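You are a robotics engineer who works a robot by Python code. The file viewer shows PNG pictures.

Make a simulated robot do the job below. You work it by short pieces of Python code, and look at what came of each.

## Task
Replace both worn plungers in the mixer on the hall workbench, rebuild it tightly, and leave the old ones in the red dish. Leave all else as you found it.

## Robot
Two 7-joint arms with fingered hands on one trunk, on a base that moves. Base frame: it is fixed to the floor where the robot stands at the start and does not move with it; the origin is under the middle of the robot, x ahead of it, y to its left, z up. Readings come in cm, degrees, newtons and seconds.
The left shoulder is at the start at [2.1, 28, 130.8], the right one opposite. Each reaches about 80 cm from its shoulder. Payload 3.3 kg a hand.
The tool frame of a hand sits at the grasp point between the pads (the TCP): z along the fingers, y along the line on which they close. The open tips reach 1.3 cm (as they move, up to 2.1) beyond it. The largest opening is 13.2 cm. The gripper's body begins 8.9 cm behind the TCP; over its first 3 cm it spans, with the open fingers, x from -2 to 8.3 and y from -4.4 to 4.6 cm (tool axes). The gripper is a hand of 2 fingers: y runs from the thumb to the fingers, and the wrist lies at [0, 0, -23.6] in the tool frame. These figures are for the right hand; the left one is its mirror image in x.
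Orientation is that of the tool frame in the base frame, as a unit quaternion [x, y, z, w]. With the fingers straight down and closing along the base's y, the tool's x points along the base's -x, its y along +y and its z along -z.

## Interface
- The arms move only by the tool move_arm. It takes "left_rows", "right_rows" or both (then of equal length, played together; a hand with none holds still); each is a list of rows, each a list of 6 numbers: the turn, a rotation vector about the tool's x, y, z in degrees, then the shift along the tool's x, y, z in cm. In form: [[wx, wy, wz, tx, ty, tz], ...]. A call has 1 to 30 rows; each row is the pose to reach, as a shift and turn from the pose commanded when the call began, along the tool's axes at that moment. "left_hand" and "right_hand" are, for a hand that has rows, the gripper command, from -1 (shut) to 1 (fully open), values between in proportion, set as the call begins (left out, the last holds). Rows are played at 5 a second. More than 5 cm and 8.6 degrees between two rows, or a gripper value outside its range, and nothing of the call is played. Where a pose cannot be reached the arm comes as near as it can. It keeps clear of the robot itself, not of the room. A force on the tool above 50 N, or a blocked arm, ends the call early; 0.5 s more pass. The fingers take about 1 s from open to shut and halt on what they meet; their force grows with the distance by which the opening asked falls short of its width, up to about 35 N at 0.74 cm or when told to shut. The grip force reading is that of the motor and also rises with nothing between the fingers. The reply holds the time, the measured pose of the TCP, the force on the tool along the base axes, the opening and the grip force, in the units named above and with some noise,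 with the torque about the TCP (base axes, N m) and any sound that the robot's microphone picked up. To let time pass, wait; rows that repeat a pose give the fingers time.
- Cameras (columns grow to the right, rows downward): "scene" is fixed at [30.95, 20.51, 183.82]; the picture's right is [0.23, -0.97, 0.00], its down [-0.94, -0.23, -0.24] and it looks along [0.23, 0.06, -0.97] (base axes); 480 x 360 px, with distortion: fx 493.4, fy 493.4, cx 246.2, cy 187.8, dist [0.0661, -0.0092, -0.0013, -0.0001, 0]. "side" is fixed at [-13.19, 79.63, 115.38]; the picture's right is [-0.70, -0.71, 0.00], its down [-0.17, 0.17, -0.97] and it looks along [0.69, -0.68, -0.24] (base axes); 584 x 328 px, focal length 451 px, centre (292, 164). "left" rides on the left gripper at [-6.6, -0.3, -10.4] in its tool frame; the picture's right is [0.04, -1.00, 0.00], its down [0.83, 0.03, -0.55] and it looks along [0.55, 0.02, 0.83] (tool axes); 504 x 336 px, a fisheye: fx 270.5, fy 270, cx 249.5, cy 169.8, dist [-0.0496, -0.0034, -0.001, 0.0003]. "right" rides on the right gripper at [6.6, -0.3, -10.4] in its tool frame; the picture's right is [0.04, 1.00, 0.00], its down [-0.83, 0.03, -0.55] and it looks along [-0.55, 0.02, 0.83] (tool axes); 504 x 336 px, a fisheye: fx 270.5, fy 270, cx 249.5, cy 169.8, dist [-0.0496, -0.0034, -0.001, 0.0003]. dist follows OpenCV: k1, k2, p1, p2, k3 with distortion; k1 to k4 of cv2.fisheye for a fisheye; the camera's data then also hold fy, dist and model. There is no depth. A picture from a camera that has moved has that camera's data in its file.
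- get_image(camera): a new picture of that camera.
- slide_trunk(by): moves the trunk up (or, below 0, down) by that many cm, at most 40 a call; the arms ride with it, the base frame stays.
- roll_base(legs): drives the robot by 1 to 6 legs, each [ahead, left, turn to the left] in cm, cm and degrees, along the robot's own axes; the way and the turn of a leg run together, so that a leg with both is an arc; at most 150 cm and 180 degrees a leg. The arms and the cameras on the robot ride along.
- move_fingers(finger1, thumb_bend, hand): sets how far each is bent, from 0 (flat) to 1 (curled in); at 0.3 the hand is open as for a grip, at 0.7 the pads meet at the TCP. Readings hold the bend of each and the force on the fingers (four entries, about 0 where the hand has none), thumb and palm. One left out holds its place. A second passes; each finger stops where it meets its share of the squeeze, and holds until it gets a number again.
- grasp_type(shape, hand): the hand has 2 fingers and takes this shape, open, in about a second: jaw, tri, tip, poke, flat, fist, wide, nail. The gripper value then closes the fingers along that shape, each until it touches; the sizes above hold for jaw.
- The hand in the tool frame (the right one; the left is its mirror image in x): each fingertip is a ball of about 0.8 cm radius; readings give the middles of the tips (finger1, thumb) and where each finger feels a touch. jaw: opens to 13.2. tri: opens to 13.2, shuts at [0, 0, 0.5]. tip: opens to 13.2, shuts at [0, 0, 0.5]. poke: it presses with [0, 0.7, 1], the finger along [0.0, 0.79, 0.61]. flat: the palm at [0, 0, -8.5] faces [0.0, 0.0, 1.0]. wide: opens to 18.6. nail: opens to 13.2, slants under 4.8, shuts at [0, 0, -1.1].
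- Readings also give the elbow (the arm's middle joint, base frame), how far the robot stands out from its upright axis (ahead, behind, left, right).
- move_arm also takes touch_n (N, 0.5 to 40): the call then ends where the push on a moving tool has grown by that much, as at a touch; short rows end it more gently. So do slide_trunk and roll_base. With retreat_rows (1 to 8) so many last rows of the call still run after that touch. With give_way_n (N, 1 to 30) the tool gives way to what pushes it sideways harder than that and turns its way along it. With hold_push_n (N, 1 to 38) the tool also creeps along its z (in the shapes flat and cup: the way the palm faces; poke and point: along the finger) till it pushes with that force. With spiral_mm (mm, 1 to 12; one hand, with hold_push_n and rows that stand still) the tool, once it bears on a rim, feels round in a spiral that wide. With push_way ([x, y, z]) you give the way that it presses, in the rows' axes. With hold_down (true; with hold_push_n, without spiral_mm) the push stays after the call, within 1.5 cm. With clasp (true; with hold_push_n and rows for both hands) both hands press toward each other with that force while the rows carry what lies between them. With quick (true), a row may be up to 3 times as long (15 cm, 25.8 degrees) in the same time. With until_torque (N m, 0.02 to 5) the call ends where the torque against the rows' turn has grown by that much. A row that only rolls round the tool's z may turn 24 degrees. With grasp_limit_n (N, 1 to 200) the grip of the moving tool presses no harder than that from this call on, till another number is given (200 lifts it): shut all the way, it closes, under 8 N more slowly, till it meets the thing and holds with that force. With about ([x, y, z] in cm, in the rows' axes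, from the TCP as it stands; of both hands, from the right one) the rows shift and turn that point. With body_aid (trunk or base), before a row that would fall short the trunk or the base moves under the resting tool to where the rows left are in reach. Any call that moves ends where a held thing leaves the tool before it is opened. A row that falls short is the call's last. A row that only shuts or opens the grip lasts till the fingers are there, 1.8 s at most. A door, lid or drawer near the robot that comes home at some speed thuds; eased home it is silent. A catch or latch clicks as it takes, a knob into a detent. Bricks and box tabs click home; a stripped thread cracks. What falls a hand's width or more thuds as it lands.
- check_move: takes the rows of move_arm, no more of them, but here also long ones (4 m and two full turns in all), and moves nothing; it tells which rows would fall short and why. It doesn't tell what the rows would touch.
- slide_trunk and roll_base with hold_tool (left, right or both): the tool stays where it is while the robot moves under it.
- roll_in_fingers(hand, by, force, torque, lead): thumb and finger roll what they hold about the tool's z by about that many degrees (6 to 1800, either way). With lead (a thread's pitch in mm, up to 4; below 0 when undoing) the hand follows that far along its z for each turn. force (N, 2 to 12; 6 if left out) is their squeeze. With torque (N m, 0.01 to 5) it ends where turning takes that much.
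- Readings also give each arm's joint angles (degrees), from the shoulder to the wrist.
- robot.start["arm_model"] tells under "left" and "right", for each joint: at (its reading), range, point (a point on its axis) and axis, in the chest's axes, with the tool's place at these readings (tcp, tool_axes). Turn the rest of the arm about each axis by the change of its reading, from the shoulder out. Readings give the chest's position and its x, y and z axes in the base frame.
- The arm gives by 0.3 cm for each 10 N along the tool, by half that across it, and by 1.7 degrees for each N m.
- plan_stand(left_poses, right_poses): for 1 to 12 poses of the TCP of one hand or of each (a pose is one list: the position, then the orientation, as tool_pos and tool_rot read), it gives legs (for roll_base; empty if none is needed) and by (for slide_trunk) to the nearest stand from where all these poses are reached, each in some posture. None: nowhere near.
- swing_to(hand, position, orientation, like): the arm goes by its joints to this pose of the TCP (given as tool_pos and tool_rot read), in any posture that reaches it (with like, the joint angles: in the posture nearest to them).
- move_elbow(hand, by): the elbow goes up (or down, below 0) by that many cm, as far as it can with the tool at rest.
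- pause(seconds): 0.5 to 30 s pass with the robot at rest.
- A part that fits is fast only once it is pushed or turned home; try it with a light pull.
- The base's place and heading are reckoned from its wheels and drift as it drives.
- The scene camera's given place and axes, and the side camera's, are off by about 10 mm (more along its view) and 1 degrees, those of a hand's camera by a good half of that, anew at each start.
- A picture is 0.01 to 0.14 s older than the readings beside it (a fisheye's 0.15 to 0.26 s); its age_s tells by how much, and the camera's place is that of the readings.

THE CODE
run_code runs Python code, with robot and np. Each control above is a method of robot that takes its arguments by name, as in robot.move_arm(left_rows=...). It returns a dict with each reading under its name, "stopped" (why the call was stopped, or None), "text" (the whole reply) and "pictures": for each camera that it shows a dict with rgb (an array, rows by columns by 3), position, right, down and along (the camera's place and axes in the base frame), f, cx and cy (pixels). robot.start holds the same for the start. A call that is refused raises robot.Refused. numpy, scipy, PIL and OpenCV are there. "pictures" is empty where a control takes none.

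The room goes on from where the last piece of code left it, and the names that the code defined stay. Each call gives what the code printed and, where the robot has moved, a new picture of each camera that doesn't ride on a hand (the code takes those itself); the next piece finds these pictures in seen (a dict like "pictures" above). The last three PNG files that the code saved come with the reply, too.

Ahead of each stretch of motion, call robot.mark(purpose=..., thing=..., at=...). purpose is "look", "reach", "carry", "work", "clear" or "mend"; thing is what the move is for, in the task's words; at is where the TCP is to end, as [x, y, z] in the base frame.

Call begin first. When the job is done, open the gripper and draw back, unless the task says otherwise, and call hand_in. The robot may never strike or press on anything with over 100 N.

Request:
begin()

```text
The code runs in /workdir/runs/start0.
t: 0.0
left_tool_pos: [30.6, 36.91, 106.26]
left_tool_rot: [0.0, 1.0, -0.001, 0.001]
left_contact_force: [0.5, -0.4, 0.5]
left_moment: [-0.01, -0.04, 0.02]
left_gripper_width: 13.21
left_grip_force: 0.2
left_shape: jaw
left_bend: [0.3, 0.3]
left_finger forces: [0.1, 0.0, 0.1, 0.1, 0.0, 0.0]
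left_fingertips: [[-0.02, 7.37, 0.48], [0.02, -7.52, 0.58]]
left_joint angles: [-34.9, 132.5, 28.2, 127.7, -57.4, 17.2, -114.0]
left_elbow: [16.07, 48.65, 146.11]
right_tool_pos: [28.2, 3.35, 107.01]
right_tool_rot: [0.0, 1.0, -0.001, 0.0]
right_contact_force: [-1.5, -0.3, 0.9]
right_moment: [-0.04, -0.03, 0.0]
right_gripper_width: 13.19
right_grip_force: 0.0
right_shape: jaw
right_bend: [0.3, 0.3]
right_finger forces: [0.0, 0.0, 0.1, 0.0, 0.0, 0.0]
right_fingertips: [[-0.02, 7.36, 0.45], [0.0, -7.42, 0.45]]
right_joint angles: [107.6, -15.7, -91.5, 89.8, -83.8, 16.5, 106.2]
right_elbow: [28.22, -17.47, 138.82]
trunk travel left (down, up): [-58.9, 17.2]
robot x, y, heading: [-0.12, 0.11, -0.0]
stands out: [39.7, 28.0, 56.4, 34.2]
chest position: [0.53, 0.27, 130.67]
chest axes: [[1.0, 0.0, -0.0091], [0.0, 1.0, -0.0021], [0.0091, 0.0021, 1.0]]
at 0 s; pictures: scene, side
```

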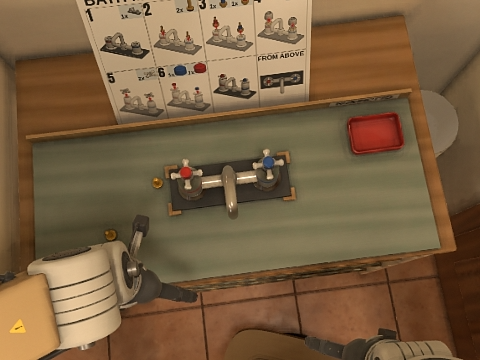

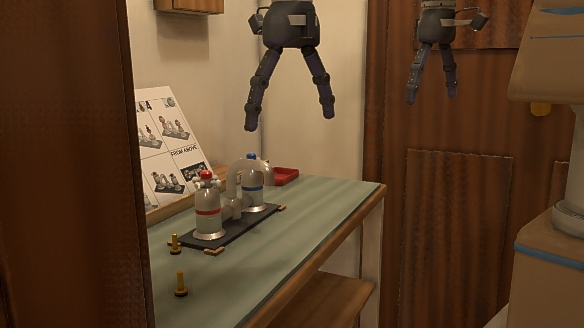

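```python
from PIL import Image
import cv2, os
print(os.getcwd())
print(robot.start.keys())
def save(rgb,name,scale=1,crop=None):
    im=Image.fromarray(np.asarray(rgb).astype(np.uint8))
    if crop: im=im.crop(crop)
    im=im.resize((int(im.width*scale),int(im.height*scale)),Image.LANCZOS)
    im.save(name)
P=robot.start['pictures']
for k,v in P.items():
    print(k,{a:b for a,b in v.items() if a!='rgb'})
save(P['scene']['rgb'],'a.png',4,(70,0,330,140))
l=robot.get_image(camera='left'); r=robot.get_image(camera='right')
print(l['text'])
print({a:b for a,b in l['pictures']['left'].items() if a!='rgb'})
save(l['pictures']['left']['rgb'],'l.png',2.5)
save(r['pictures']['right']['rgb'],'r.png',2.5)
print(robot.start['arm_model'])
```

```text
/workdir/runs/start0
dict_keys(['stopped', 'text', 't', 'left_tool_pos', 'left_tool_rot', 'left_contact_force', 'left_moment', 'left_gripper_width', 'left_grip_force', 'left_shape', 'left_bend', 'left_finger forces', 'left_fingertips', 'left_joint angles', 'left_elbow', 'right_tool_pos', 'right_tool_rot', 'right_contact_force', 'right_moment', 'right_gripper_width', 'right_grip_force', 'right_shape', 'right_bend', 'right_finger forces', 'right_fingertips', 'right_joint angles', 'right_elbow', 'trunk travel left (down, up)', 'robot x, y, heading', 'stands out', 'chest position', 'chest axes', 'pictures', 'arm_model'])
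scene {'position': array([ 30.95,  20.51, 183.82]), 'right': array([ 0.2329, -0.9725,  0.    ]), 'down': array([-0.9445, -0.2262, -0.2383]), 'along': array([ 0.2318,  0.0555, -0.9712]), 'f': 493.4, 'cx': 246.2, 'cy': 187.8, 'fy': 493.4, 'dist': array([ 0.0661, -0.0092, -0.0013, -0.0001,  0.    ]), 'model': 'radial', 'age_s': 0.107}
right {'position': array([ 21.63,   3.01, 117.49]), 'right': array([-0.0412,  0.9992, -0.0021]), 'down': array([0.833 , 0.0355, 0.5522]), 'along': array([ 0.5517,  0.021 , -0.8337]), 'f': 270.5, 'cx': 249.5, 'cy': 169.8, 'fy': 270.0, 'dist': array([-0.0496, -0.0034, -0.001 ,  0.0003]), 'model': 'fisheye', 'age_s': 0.222}
left {'position': array([ 37.23,  36.61, 116.79]), 'right': array([-4.120e-02, -9.992e-01,  3.000e-04]), 'down': array([-0.8331,  0.0346,  0.5521]), 'along': array([-0.5517,  0.0225, -0.8338]), 'f': 270.5, 'cx': 249.5, 'cy': 169.8, 'fy': 270.0, 'dist': array([-0.0496, -0.0034, -0.001 ,  0.0003]), 'model': 'fisheye', 'age_s': 0.188}
side {'position': array([-13.19,  79.63, 115.38]), 'right': array([-0.705 , -0.7092,  0.    ]), 'down': array([-0.1699,  0.1689, -0.9709]), 'along': array([ 0.6886, -0.6845, -0.2396]), 'f': 450.6, 'cx': 292.0, 'cy': 164.0, 'age_s': 0.061}
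taken
{'position': array([ 37.23,  36.61, 116.79]), 'right': array([-4.120e-02, -9.992e-01,  3.000e-04]), 'down': array([-0.8331,  0.0346,  0.5521]), 'along': array([-0.5517,  0.0225, -0.8338]), 'f': 270.5, 'cx': 249.5, 'cy': 169.8, 'fy': 270.0, 'dist': array([-0.0496, -0.0034, -0.001 ,  0.0003]), 'model': 'fisheye', 'age_s': 0.188}
{'left': {'at': [-34.92, 132.53, 28.21, 127.65, -57.36, 17.25, -114.02], 'range': [[-66.0, 170.0], [-23.0, 147.0], [-147.0, 147.0], [2.0, 144.0], [-84.0, 84.0], [-115.0, 115.0], [-172.0, 172.0]], 'point': [[1.58, 21.14, 0.14], [1.58, 27.75, 0.15], [4.95, 34.17, 5.02], [15.41, 48.27, 15.76], [27.67, 35.46, 6.5], [29.68, 36.34, -0.23], [29.74, 36.37, -5.73]], 'axis': [[0.0, -1.0, -0.0021], [0.8218, 0.0012, -0.5698], [-0.3851, -0.7358, -0.557], [0.0184, 0.5973, -0.8018], [-0.8686, -0.3876, -0.3087], [-0.4071, 0.9134, -0.0016], [-0.0123, -0.0038, 0.9999]], 'slides': [False, False, False, False, False, False, False], 'tcp': [29.97, 36.43, -23.86], 'tool_axes': [[-0.9999, 0.0001, -0.0123], [0.0, 1.0, 0.0038], [0.0123, 0.0038, -0.9999]]}, 'right': {'at': [107.6, -15.75, -91.47, 89.75, -83.76, 16.47, 106.19], 'range': [[-66.0, 170.0], [-23.0, 147.0], [-147.0, 147.0], [2.0, 144.0], [-84.0, 84.0], [-115.0, 115.0], [-172.0, 172.0]], 'point': [[1.58, -21.69, 0.05], [1.58, -28.3, 0.03], [9.59, -25.93, 2.61], [27.56, -17.69, 8.31], [25.28, 2.15, 7.09], [27.28, 2.73, 0.33], [27.35, 2.75, -5.17]], 'axis': [[0.0, -1.0, -0.0021], [0.3054, 0.002, -0.9522], [0.9165, 0.2708, 0.2945], [-0.3119, 0.0226, 0.9498], [0.9176, 0.2666, 0.2949], [-0.279, 0.9603, -0.0001], [0.0115, 0.0033, -0.9999]], 'slides': [False, False, False, False, False, False, False], 'tcp': [27.55, 2.81, -23.31], 'tool_axes': [[-0.9999, -0.0001, -0.0115], [-0.0002, 1.0, 0.0033], [0.0115, 0.0033, -0.9999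]]}}
at 0 s; pictures: a.png, l.png, r.png
```

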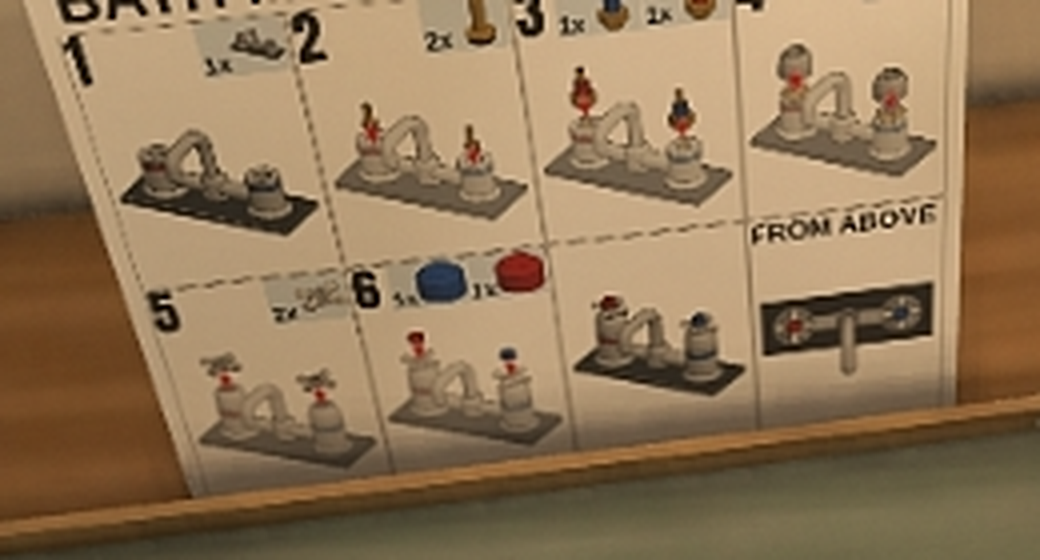

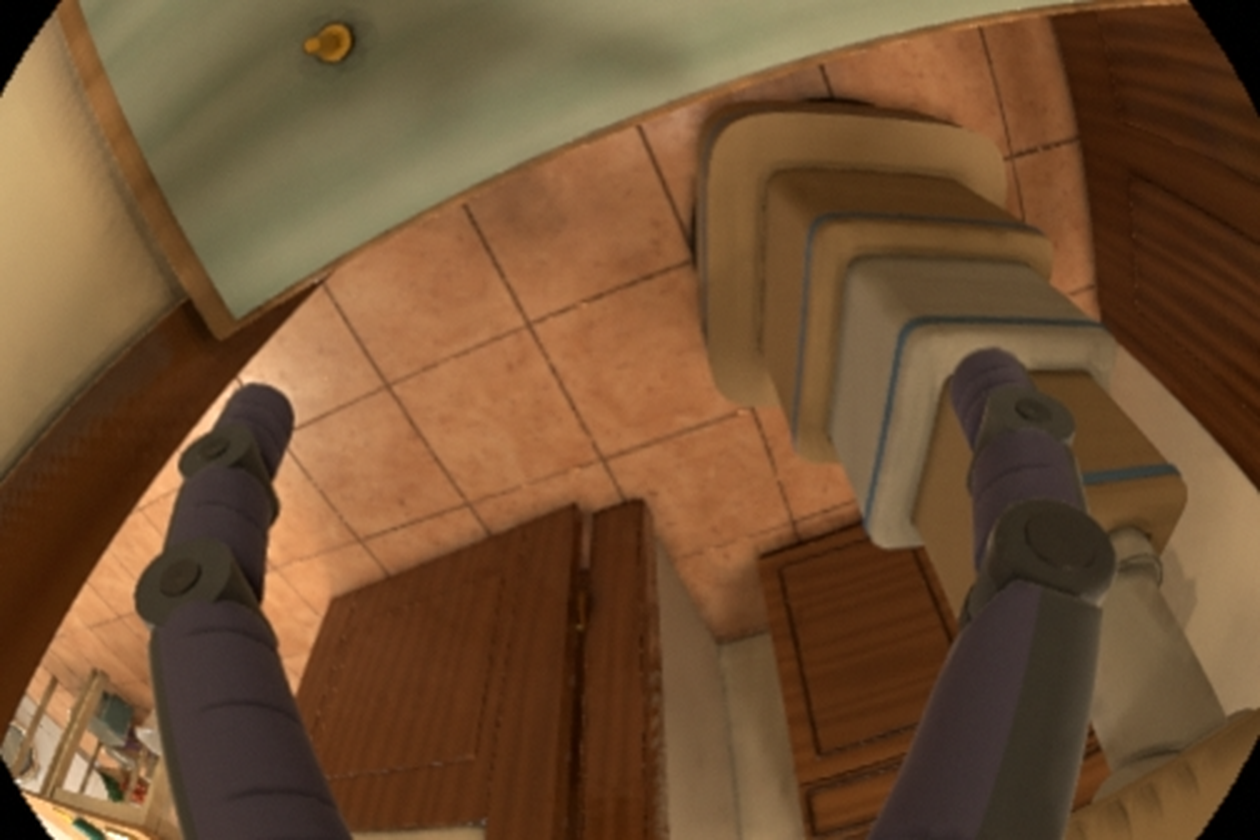

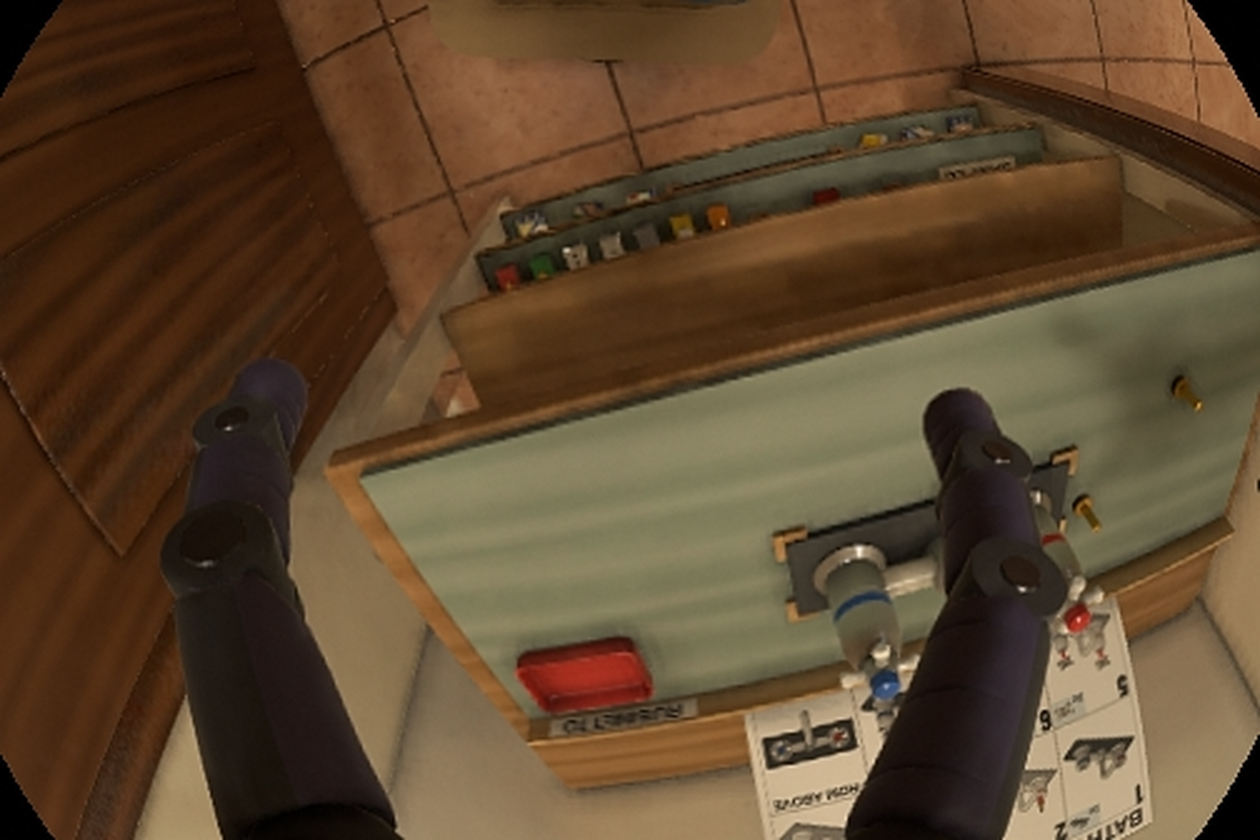

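```python
def avg(cam,n=6):
    L=[robot.get_image(camera=cam)['pictures'][cam] for i in range(n)]
    d=dict(L[-1]); d['rgb']=np.mean([x['rgb'].astype(float) for x in L],0)
    return d
S0=avg('scene',8); D0=avg('side',8); R0=avg('right',6)
def enh(a,g=1.0):
    return np.clip(np.asarray(a,float)*g,0,255)
save(enh(S0['rgb'],1.4),'a.png',7,(140,135,310,235))
save(enh(D0['rgb'],1.5),'b.png',7,(130,135,310,305))
save(enh(D0['rgb'],1.5),'c.png',8,(125,80,225,220))
```

```text
at 0 s; pictures: a.png, b.png, c.png
```

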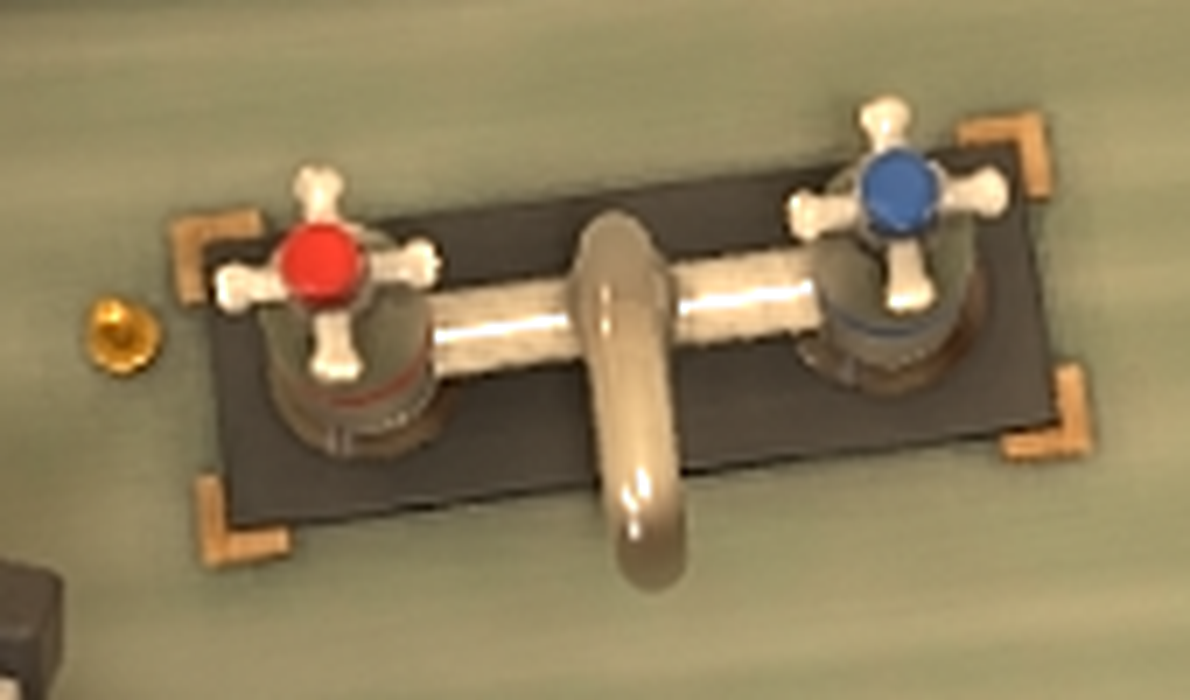

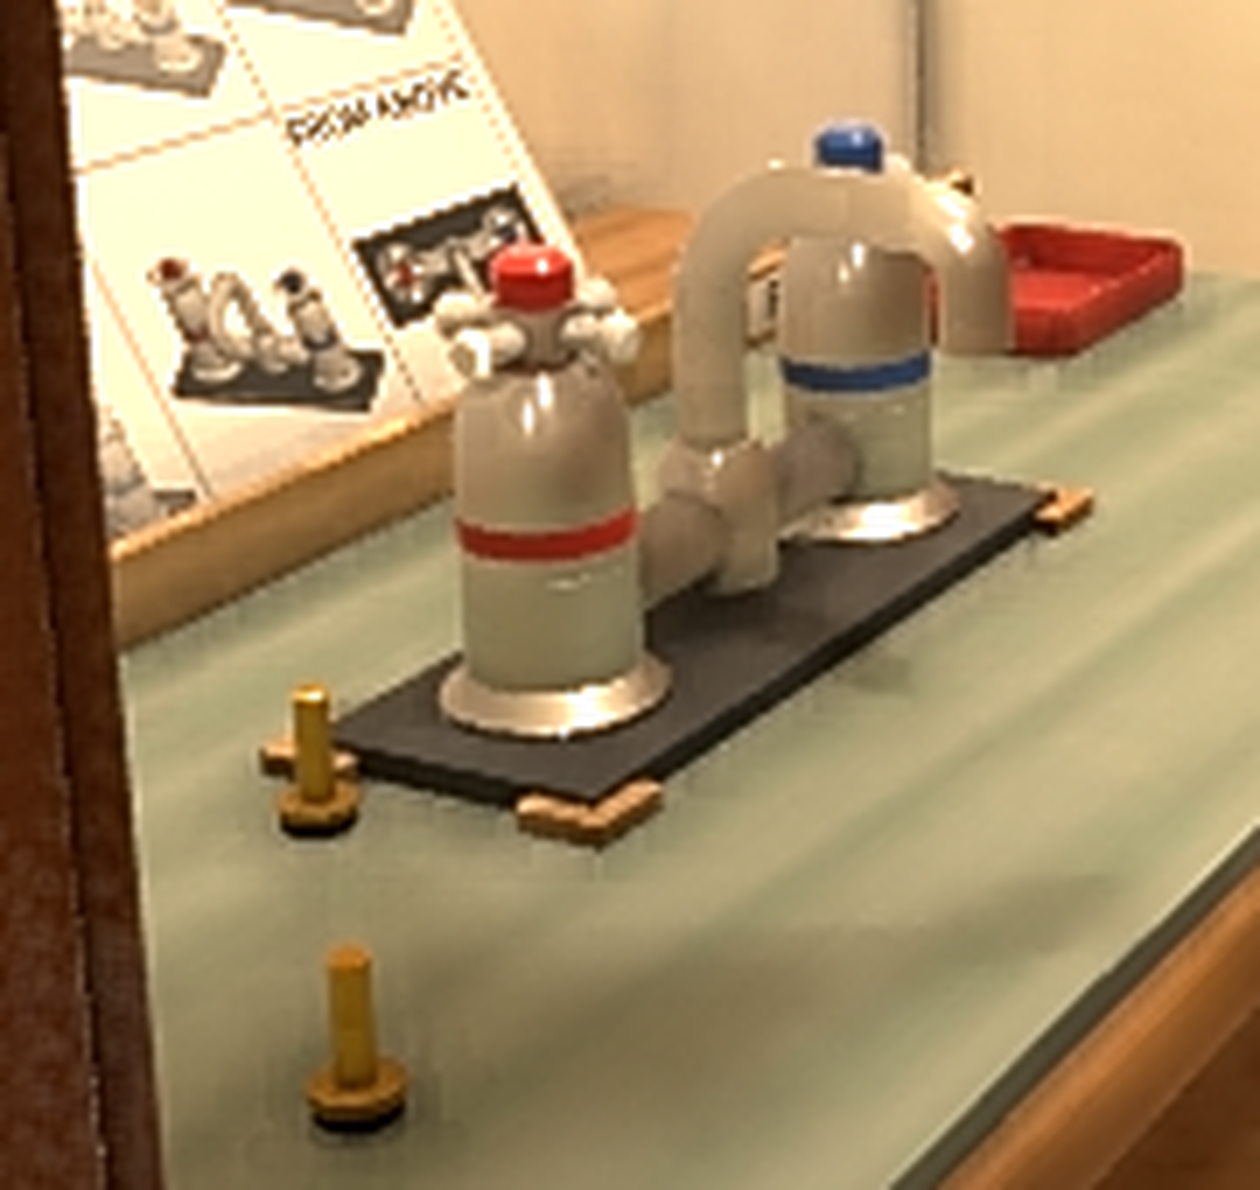

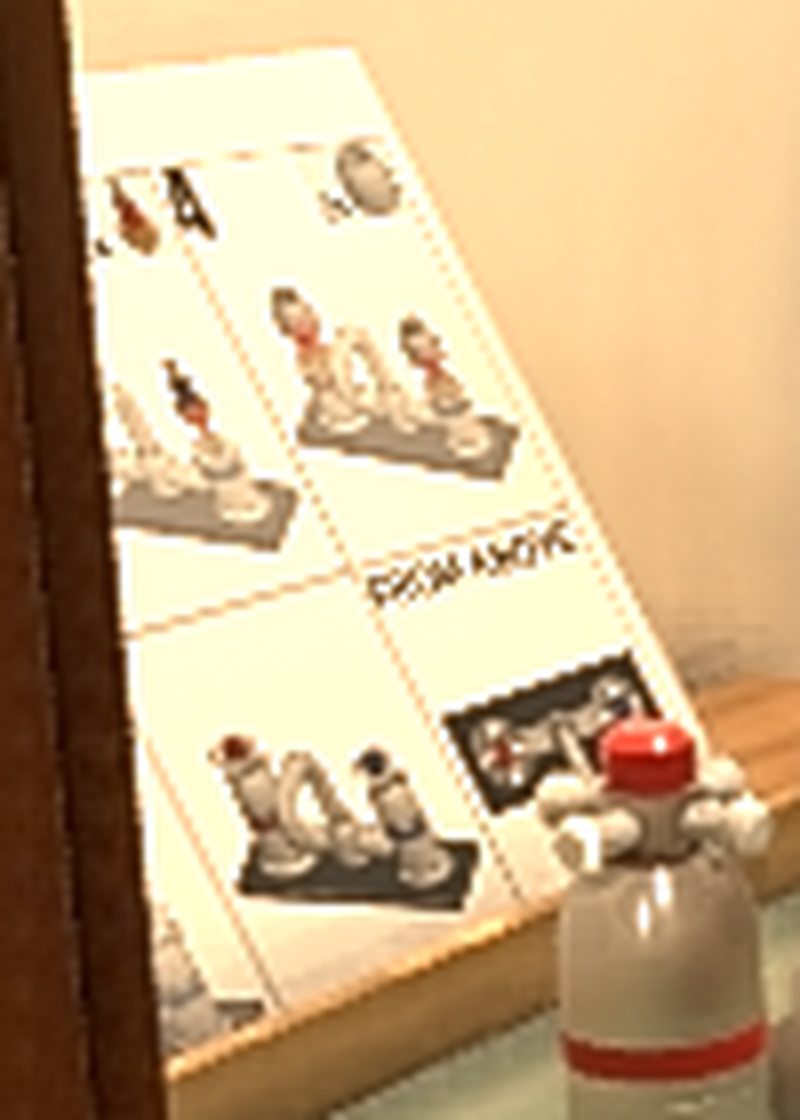

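```python
save(enh(S0['rgb'],1.25),'a.png',6,(70,0,330,135))
im=np.rot90(R0['rgb'],2)
save(enh(im,1.25),'b.png',6,(10,0,240,150))
from scipy.spatial.transform import Rotation as Rot
from scipy.optimize import least_squares
def K(c): return np.array([[c['f'],0,c['cx']],[0,c.get('fy',c['f']),c['cy']],[0,0,1.]])
def ray(c,uv):
    p=np.array(uv,float).reshape(1,1,2)
    m=c.get('model')
    if m=='fisheye': x=cv2.fisheye.undistortPoints(p,K(c),np.array(c['dist'],float))[0,0]
    elif m=='radial': x=cv2.undistortPoints(p,K(c),np.array(c['dist'],float))[0,0]
    else: x=np.array([(uv[0]-c['cx'])/c['f'],(uv[1]-c['cy'])/c['f']])
    d=x[0]*np.array(c['right'])+x[1]*np.array(c['down'])+np.array(c['along'])
    return np.array(c['position'],float),d/np.linalg.norm(d)
def proj(c,P):
    P=np.atleast_2d(np.array(P,float))-np.array(c['position'])
    X=np.stack([P@c['right'],P@c['down'],P@c['along']],1)
    m=c.get('model')
    if m=='fisheye':
        r=np.hypot(X[:,0],X[:,1])+1e-12; th=np.arctan2(r,X[:,2]); k=c['dist']
        td=th*(1+k[0]*th**2+k[1]*th**4+k[2]*th**6+k[3]*th**8)
        return np.stack([c['f']*td*X[:,0]/r+c['cx'],c['fy']*td*X[:,1]/r+c['cy']],1)
    if m=='radial':
        return cv2.projectPoints(X.reshape(-1,1,3),np.zeros(3),np.zeros(3),K(c),np.array(c['dist'],float))[0][:,0]
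    return np.stack([c['f']*X[:,0]/X[:,2]+c['cx'],c['f']*X[:,1]/X[:,2]+c['cy']],1)
def tri(*obs):
    A=np.zeros((3,3));b=np.zeros(3);rs=[]
    for c,uv in obs:
        o,d=ray(c,uv);M=np.eye(3)-np.outer(d,d);A+=M;b+=M@o;rs.append((o,M))
    p=np.linalg.solve(A,b)
    return p.round(2),[round(float(np.linalg.norm(M@(p-o))),2) for o,M in rs]
def onz(c,uv,z):
    o,d=ray(c,uv);return (o+d*(z-o[2])/d[2]).round(2)
def px(x,y,s,x0,y0): return ((x+.5)/s-.5+x0,(y+.5)/s-.5+y0)
sc=lambda x,y:px(x,y,7,140,135); sd=lambda x,y:px(x,y,7,130,135)
rr=lambda x,y:px(x,y,2.5,0,0)
print('red',tri((S0,sc(320,262)),(D0,sd(531,256))),tri((S0,sc(320,262)),(D0,sd(531,256)),(R0,rr(1078,622))))
print('blue',tri((S0,sc(899,189)),(D0,sd(849,133))),tri((S0,sc(899,189)),(D0,sd(849,133)),(R0,rr(885,688))))
print('pl1 top',tri((S0,sc(108,315)),(D0,sd(311,690))))
print('pl1 bot',tri((S0,sc(122,337)),(D0,sd(317,803))))
print('pl2 bot',tri((S0,(111,234.5)),(D0,sd(357,1085))))
print('corner FL',tri((S0,sc(230,528)),(D0,sd(592,788))))
print('corner FR',tri((S0,sc(1057,420)),(D0,sd(1052,492))))
print('corner BL',tri((S0,sc(205,243)),(D0,sd(325,728))))
```

```text
red (array([52.04, 36.87, 95.36]), [0.5, 0.5]) (array([52.35, 36.58, 94.7 ]), [0.82, 0.56, 0.69])
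blue (array([57.43, 22.29, 95.4 ]), [0.67, 0.67]) (array([57.55, 22.03, 94.74]), [0.93, 0.69, 0.71])
pl1 top (array([51.29, 44.19, 86.09]), [0.51, 0.51])
pl1 bot (array([51.31, 44.27, 83.19]), [0.56, 0.56])
pl2 bot (array([38.78, 50.56, 83.09]), [0.34, 0.34])
corner FL (array([46.41, 39.58, 83.62]), [0.47, 0.47])
corner FR (array([55.13, 16.42, 83.39]), [0.71, 0.71])
corner BL (array([54.47, 42.37, 83.66]), [0.77, 0.77])
at 0 s; pictures: a.png, b.png
```

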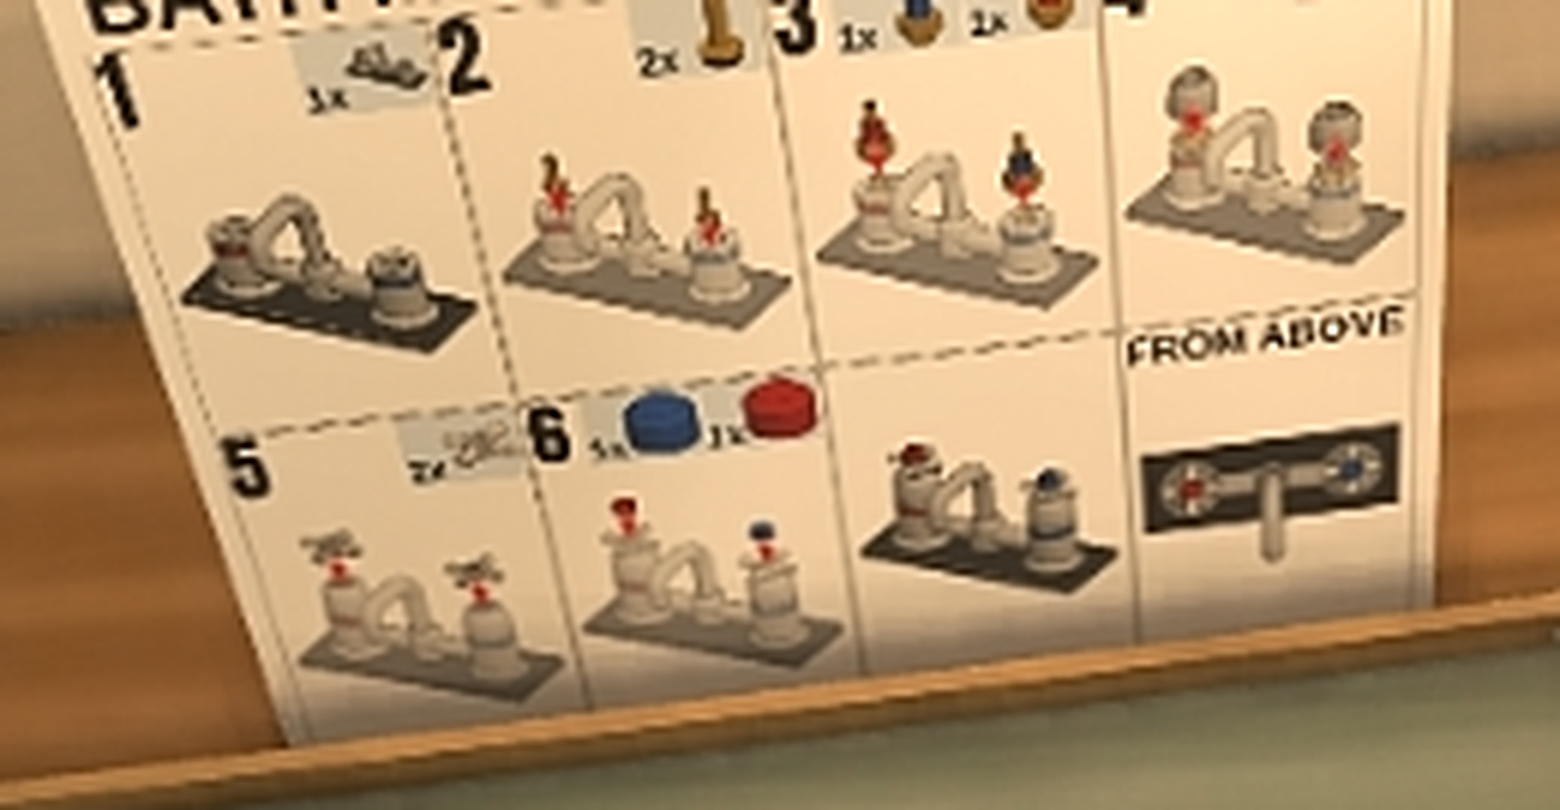

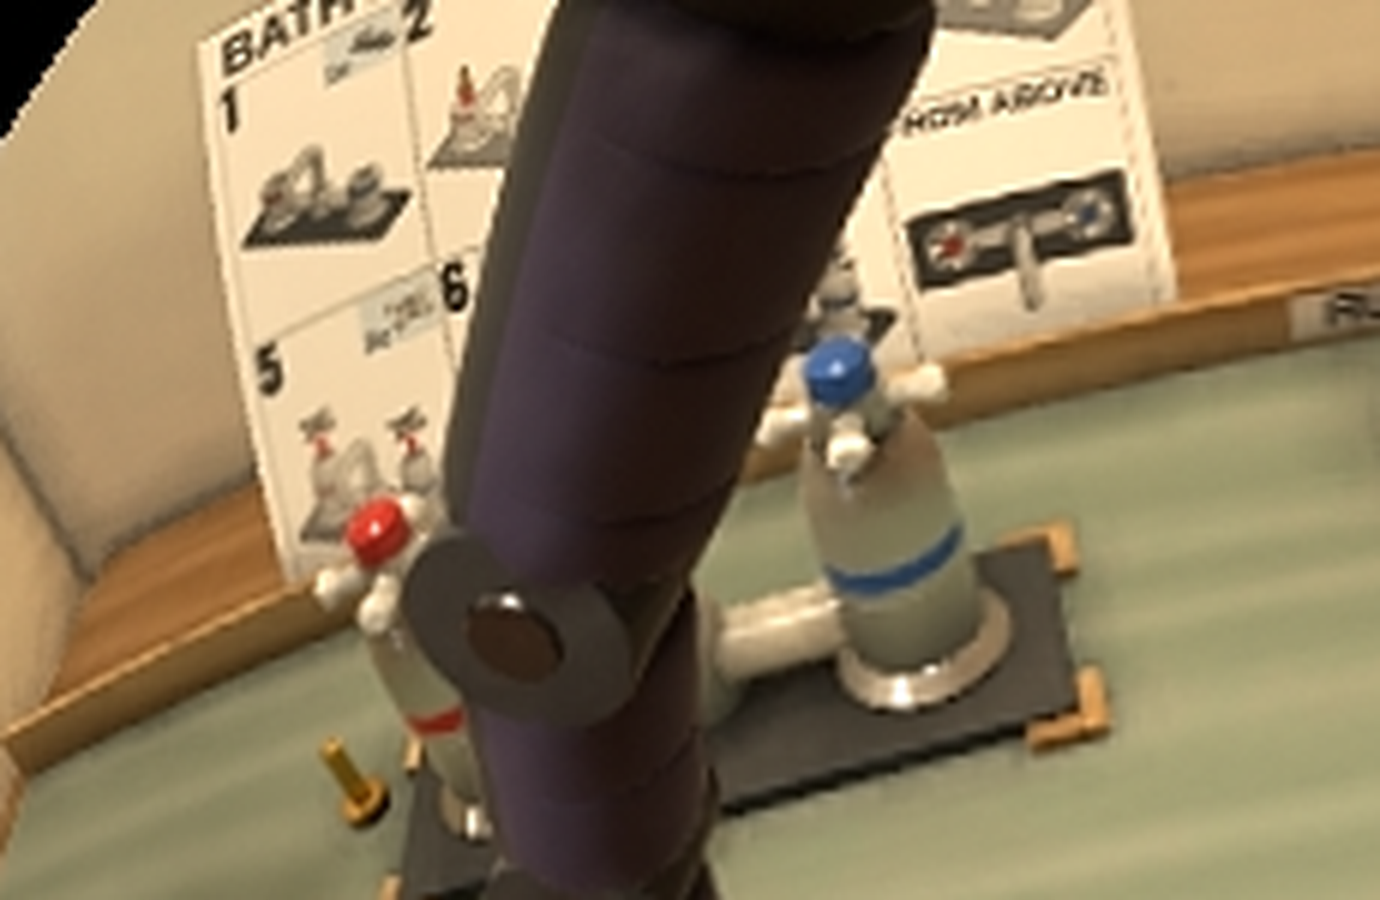

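```python
L0=l['pictures']['left']
zt=82.3
print('front edge',onz(S0,(200,290),zt),onz(S0,(455,251),zt))
print('front edge R',onz(R0,rr(330,460),zt),onz(R0,rr(1255,225),zt))
print('front edge L',onz(L0,rr(220,338),zt),onz(L0,rr(1100,2),zt))
print('back rail',onz(S0,(33,142),zt),onz(S0,(410,98),zt))
print('dish',[onz(S0,p,zt+2) for p in [(347,117),(398,112),(404,148),(353,155)]])
print('sheet bottom',onz(S0,(118,124),zt+1),onz(S0,(309,104),zt+1))
print('base',[onz(L0,rr(*p),25) for p in [(720,120),(1000,140),(730,395)]])
print('floor L',[onz(L0,rr(*p),0) for p in [(335,598),(575,505),(640,500),(720,640),(770,635),(1100,310),(1070,130),(240,385)]])
print('floor R',[onz(R0,rr(*p),0) for p in [(275,0),(395,310),(430,630),(505,205),(965,70),(540,205)]])
def Rq(yaw):
    # fingers down; yaw 0: tool y along base +y
    return Rot.from_euler('z',yaw,degrees=True)*Rot.from_quat([0,1,0,0])
def pose(p,yaw): return list(map(float,p))+list(map(float,Rq(yaw).as_quat()))
red=np.array([52.3,36.7]);blue=np.array([57.5,22.1])
for nm,kw in [('L both',dict(left_poses=[pose([*red,z],200) for z in (87,102)]+[pose([*blue,z],200) for z in (87,102)])),
 ('L red R blue',dict(left_poses=[pose([*red,z],200) for z in (87,102)],right_poses=[pose([*blue,z],20) for z in (87,102)]+[pose([68,-4,86],20)])),
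 ('R both',dict(right_poses=[pose([*red,z],20) for z in (87,102)]+[pose([*blue,z],20) for z in (87,102)]))]:
    try: print(nm,robot.plan_stand(**kw)['text'])
    except Exception as e: print(nm,e)
save(enh(S0['rgb'],1.4),'a.png',3)
save(enh(D0['rgb'],1.6),'b.png',2.5)
```

```text
front edge [32.43 30.42 82.3 ] [ 52.18 -18.01  82.3 ]
front edge R [ 48.73 -16.63  82.3 ] [23.37 53.87 82.3 ]
front edge L [22.36 63.7  82.3 ] [43.51  7.98 82.3 ]
back rail [54.34 73.03 82.3 ] [83.28 -3.94 82.3 ]
dish [array([74.92,  8.83, 84.3 ]), array([78.5 , -1.52, 84.3 ]), array([70.8 , -4.08, 84.3 ]), array([66.84,  6.  , 84.3 ])]
sheet bottom [62.26 56.39 83.3 ] [76.43 17.31 83.3 ]
base [array([25.23, 24.22, 25.  ]), array([ 25.76, -19.58,  25.  ]), array([-18.4 ,  22.02,  25.  ])]
floor L [array([-95.32, 124.  ,   0.  ]), array([-61.27,  51.86,   0.  ]), array([-60.36,  37.11,   0.  ]), array([-113.11,   16.1 ,    0.  ]), array([-112.37,    1.9 ,    0.  ]), array([-12.65, -71.22,  -0.  ]), array([ 27.66, -52.88,   0.  ]), array([-25.41, 126.84,   0.  ])]
floor R [array([  8.5 , -61.92,   0.  ]), array([ 74.  , -40.41,   0.  ]), array([171.93, -46.62,   0.  ]), array([ 52.87, -17.4 ,   0.  ]), array([18.14, 65.4 ,  0.  ]), array([ 52.85, -11.03,   0.  ])]
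L both legs: [[15.0, -7.5, 0.0]]
by: 0.0
L red R blue legs: None
by: None
R both legs: [[7.5, 15.0, 0.0], [0.0, 0.0, 60.0]]
by: 0.0
at 0 s; pictures: scene, side, a.png, b.png
```

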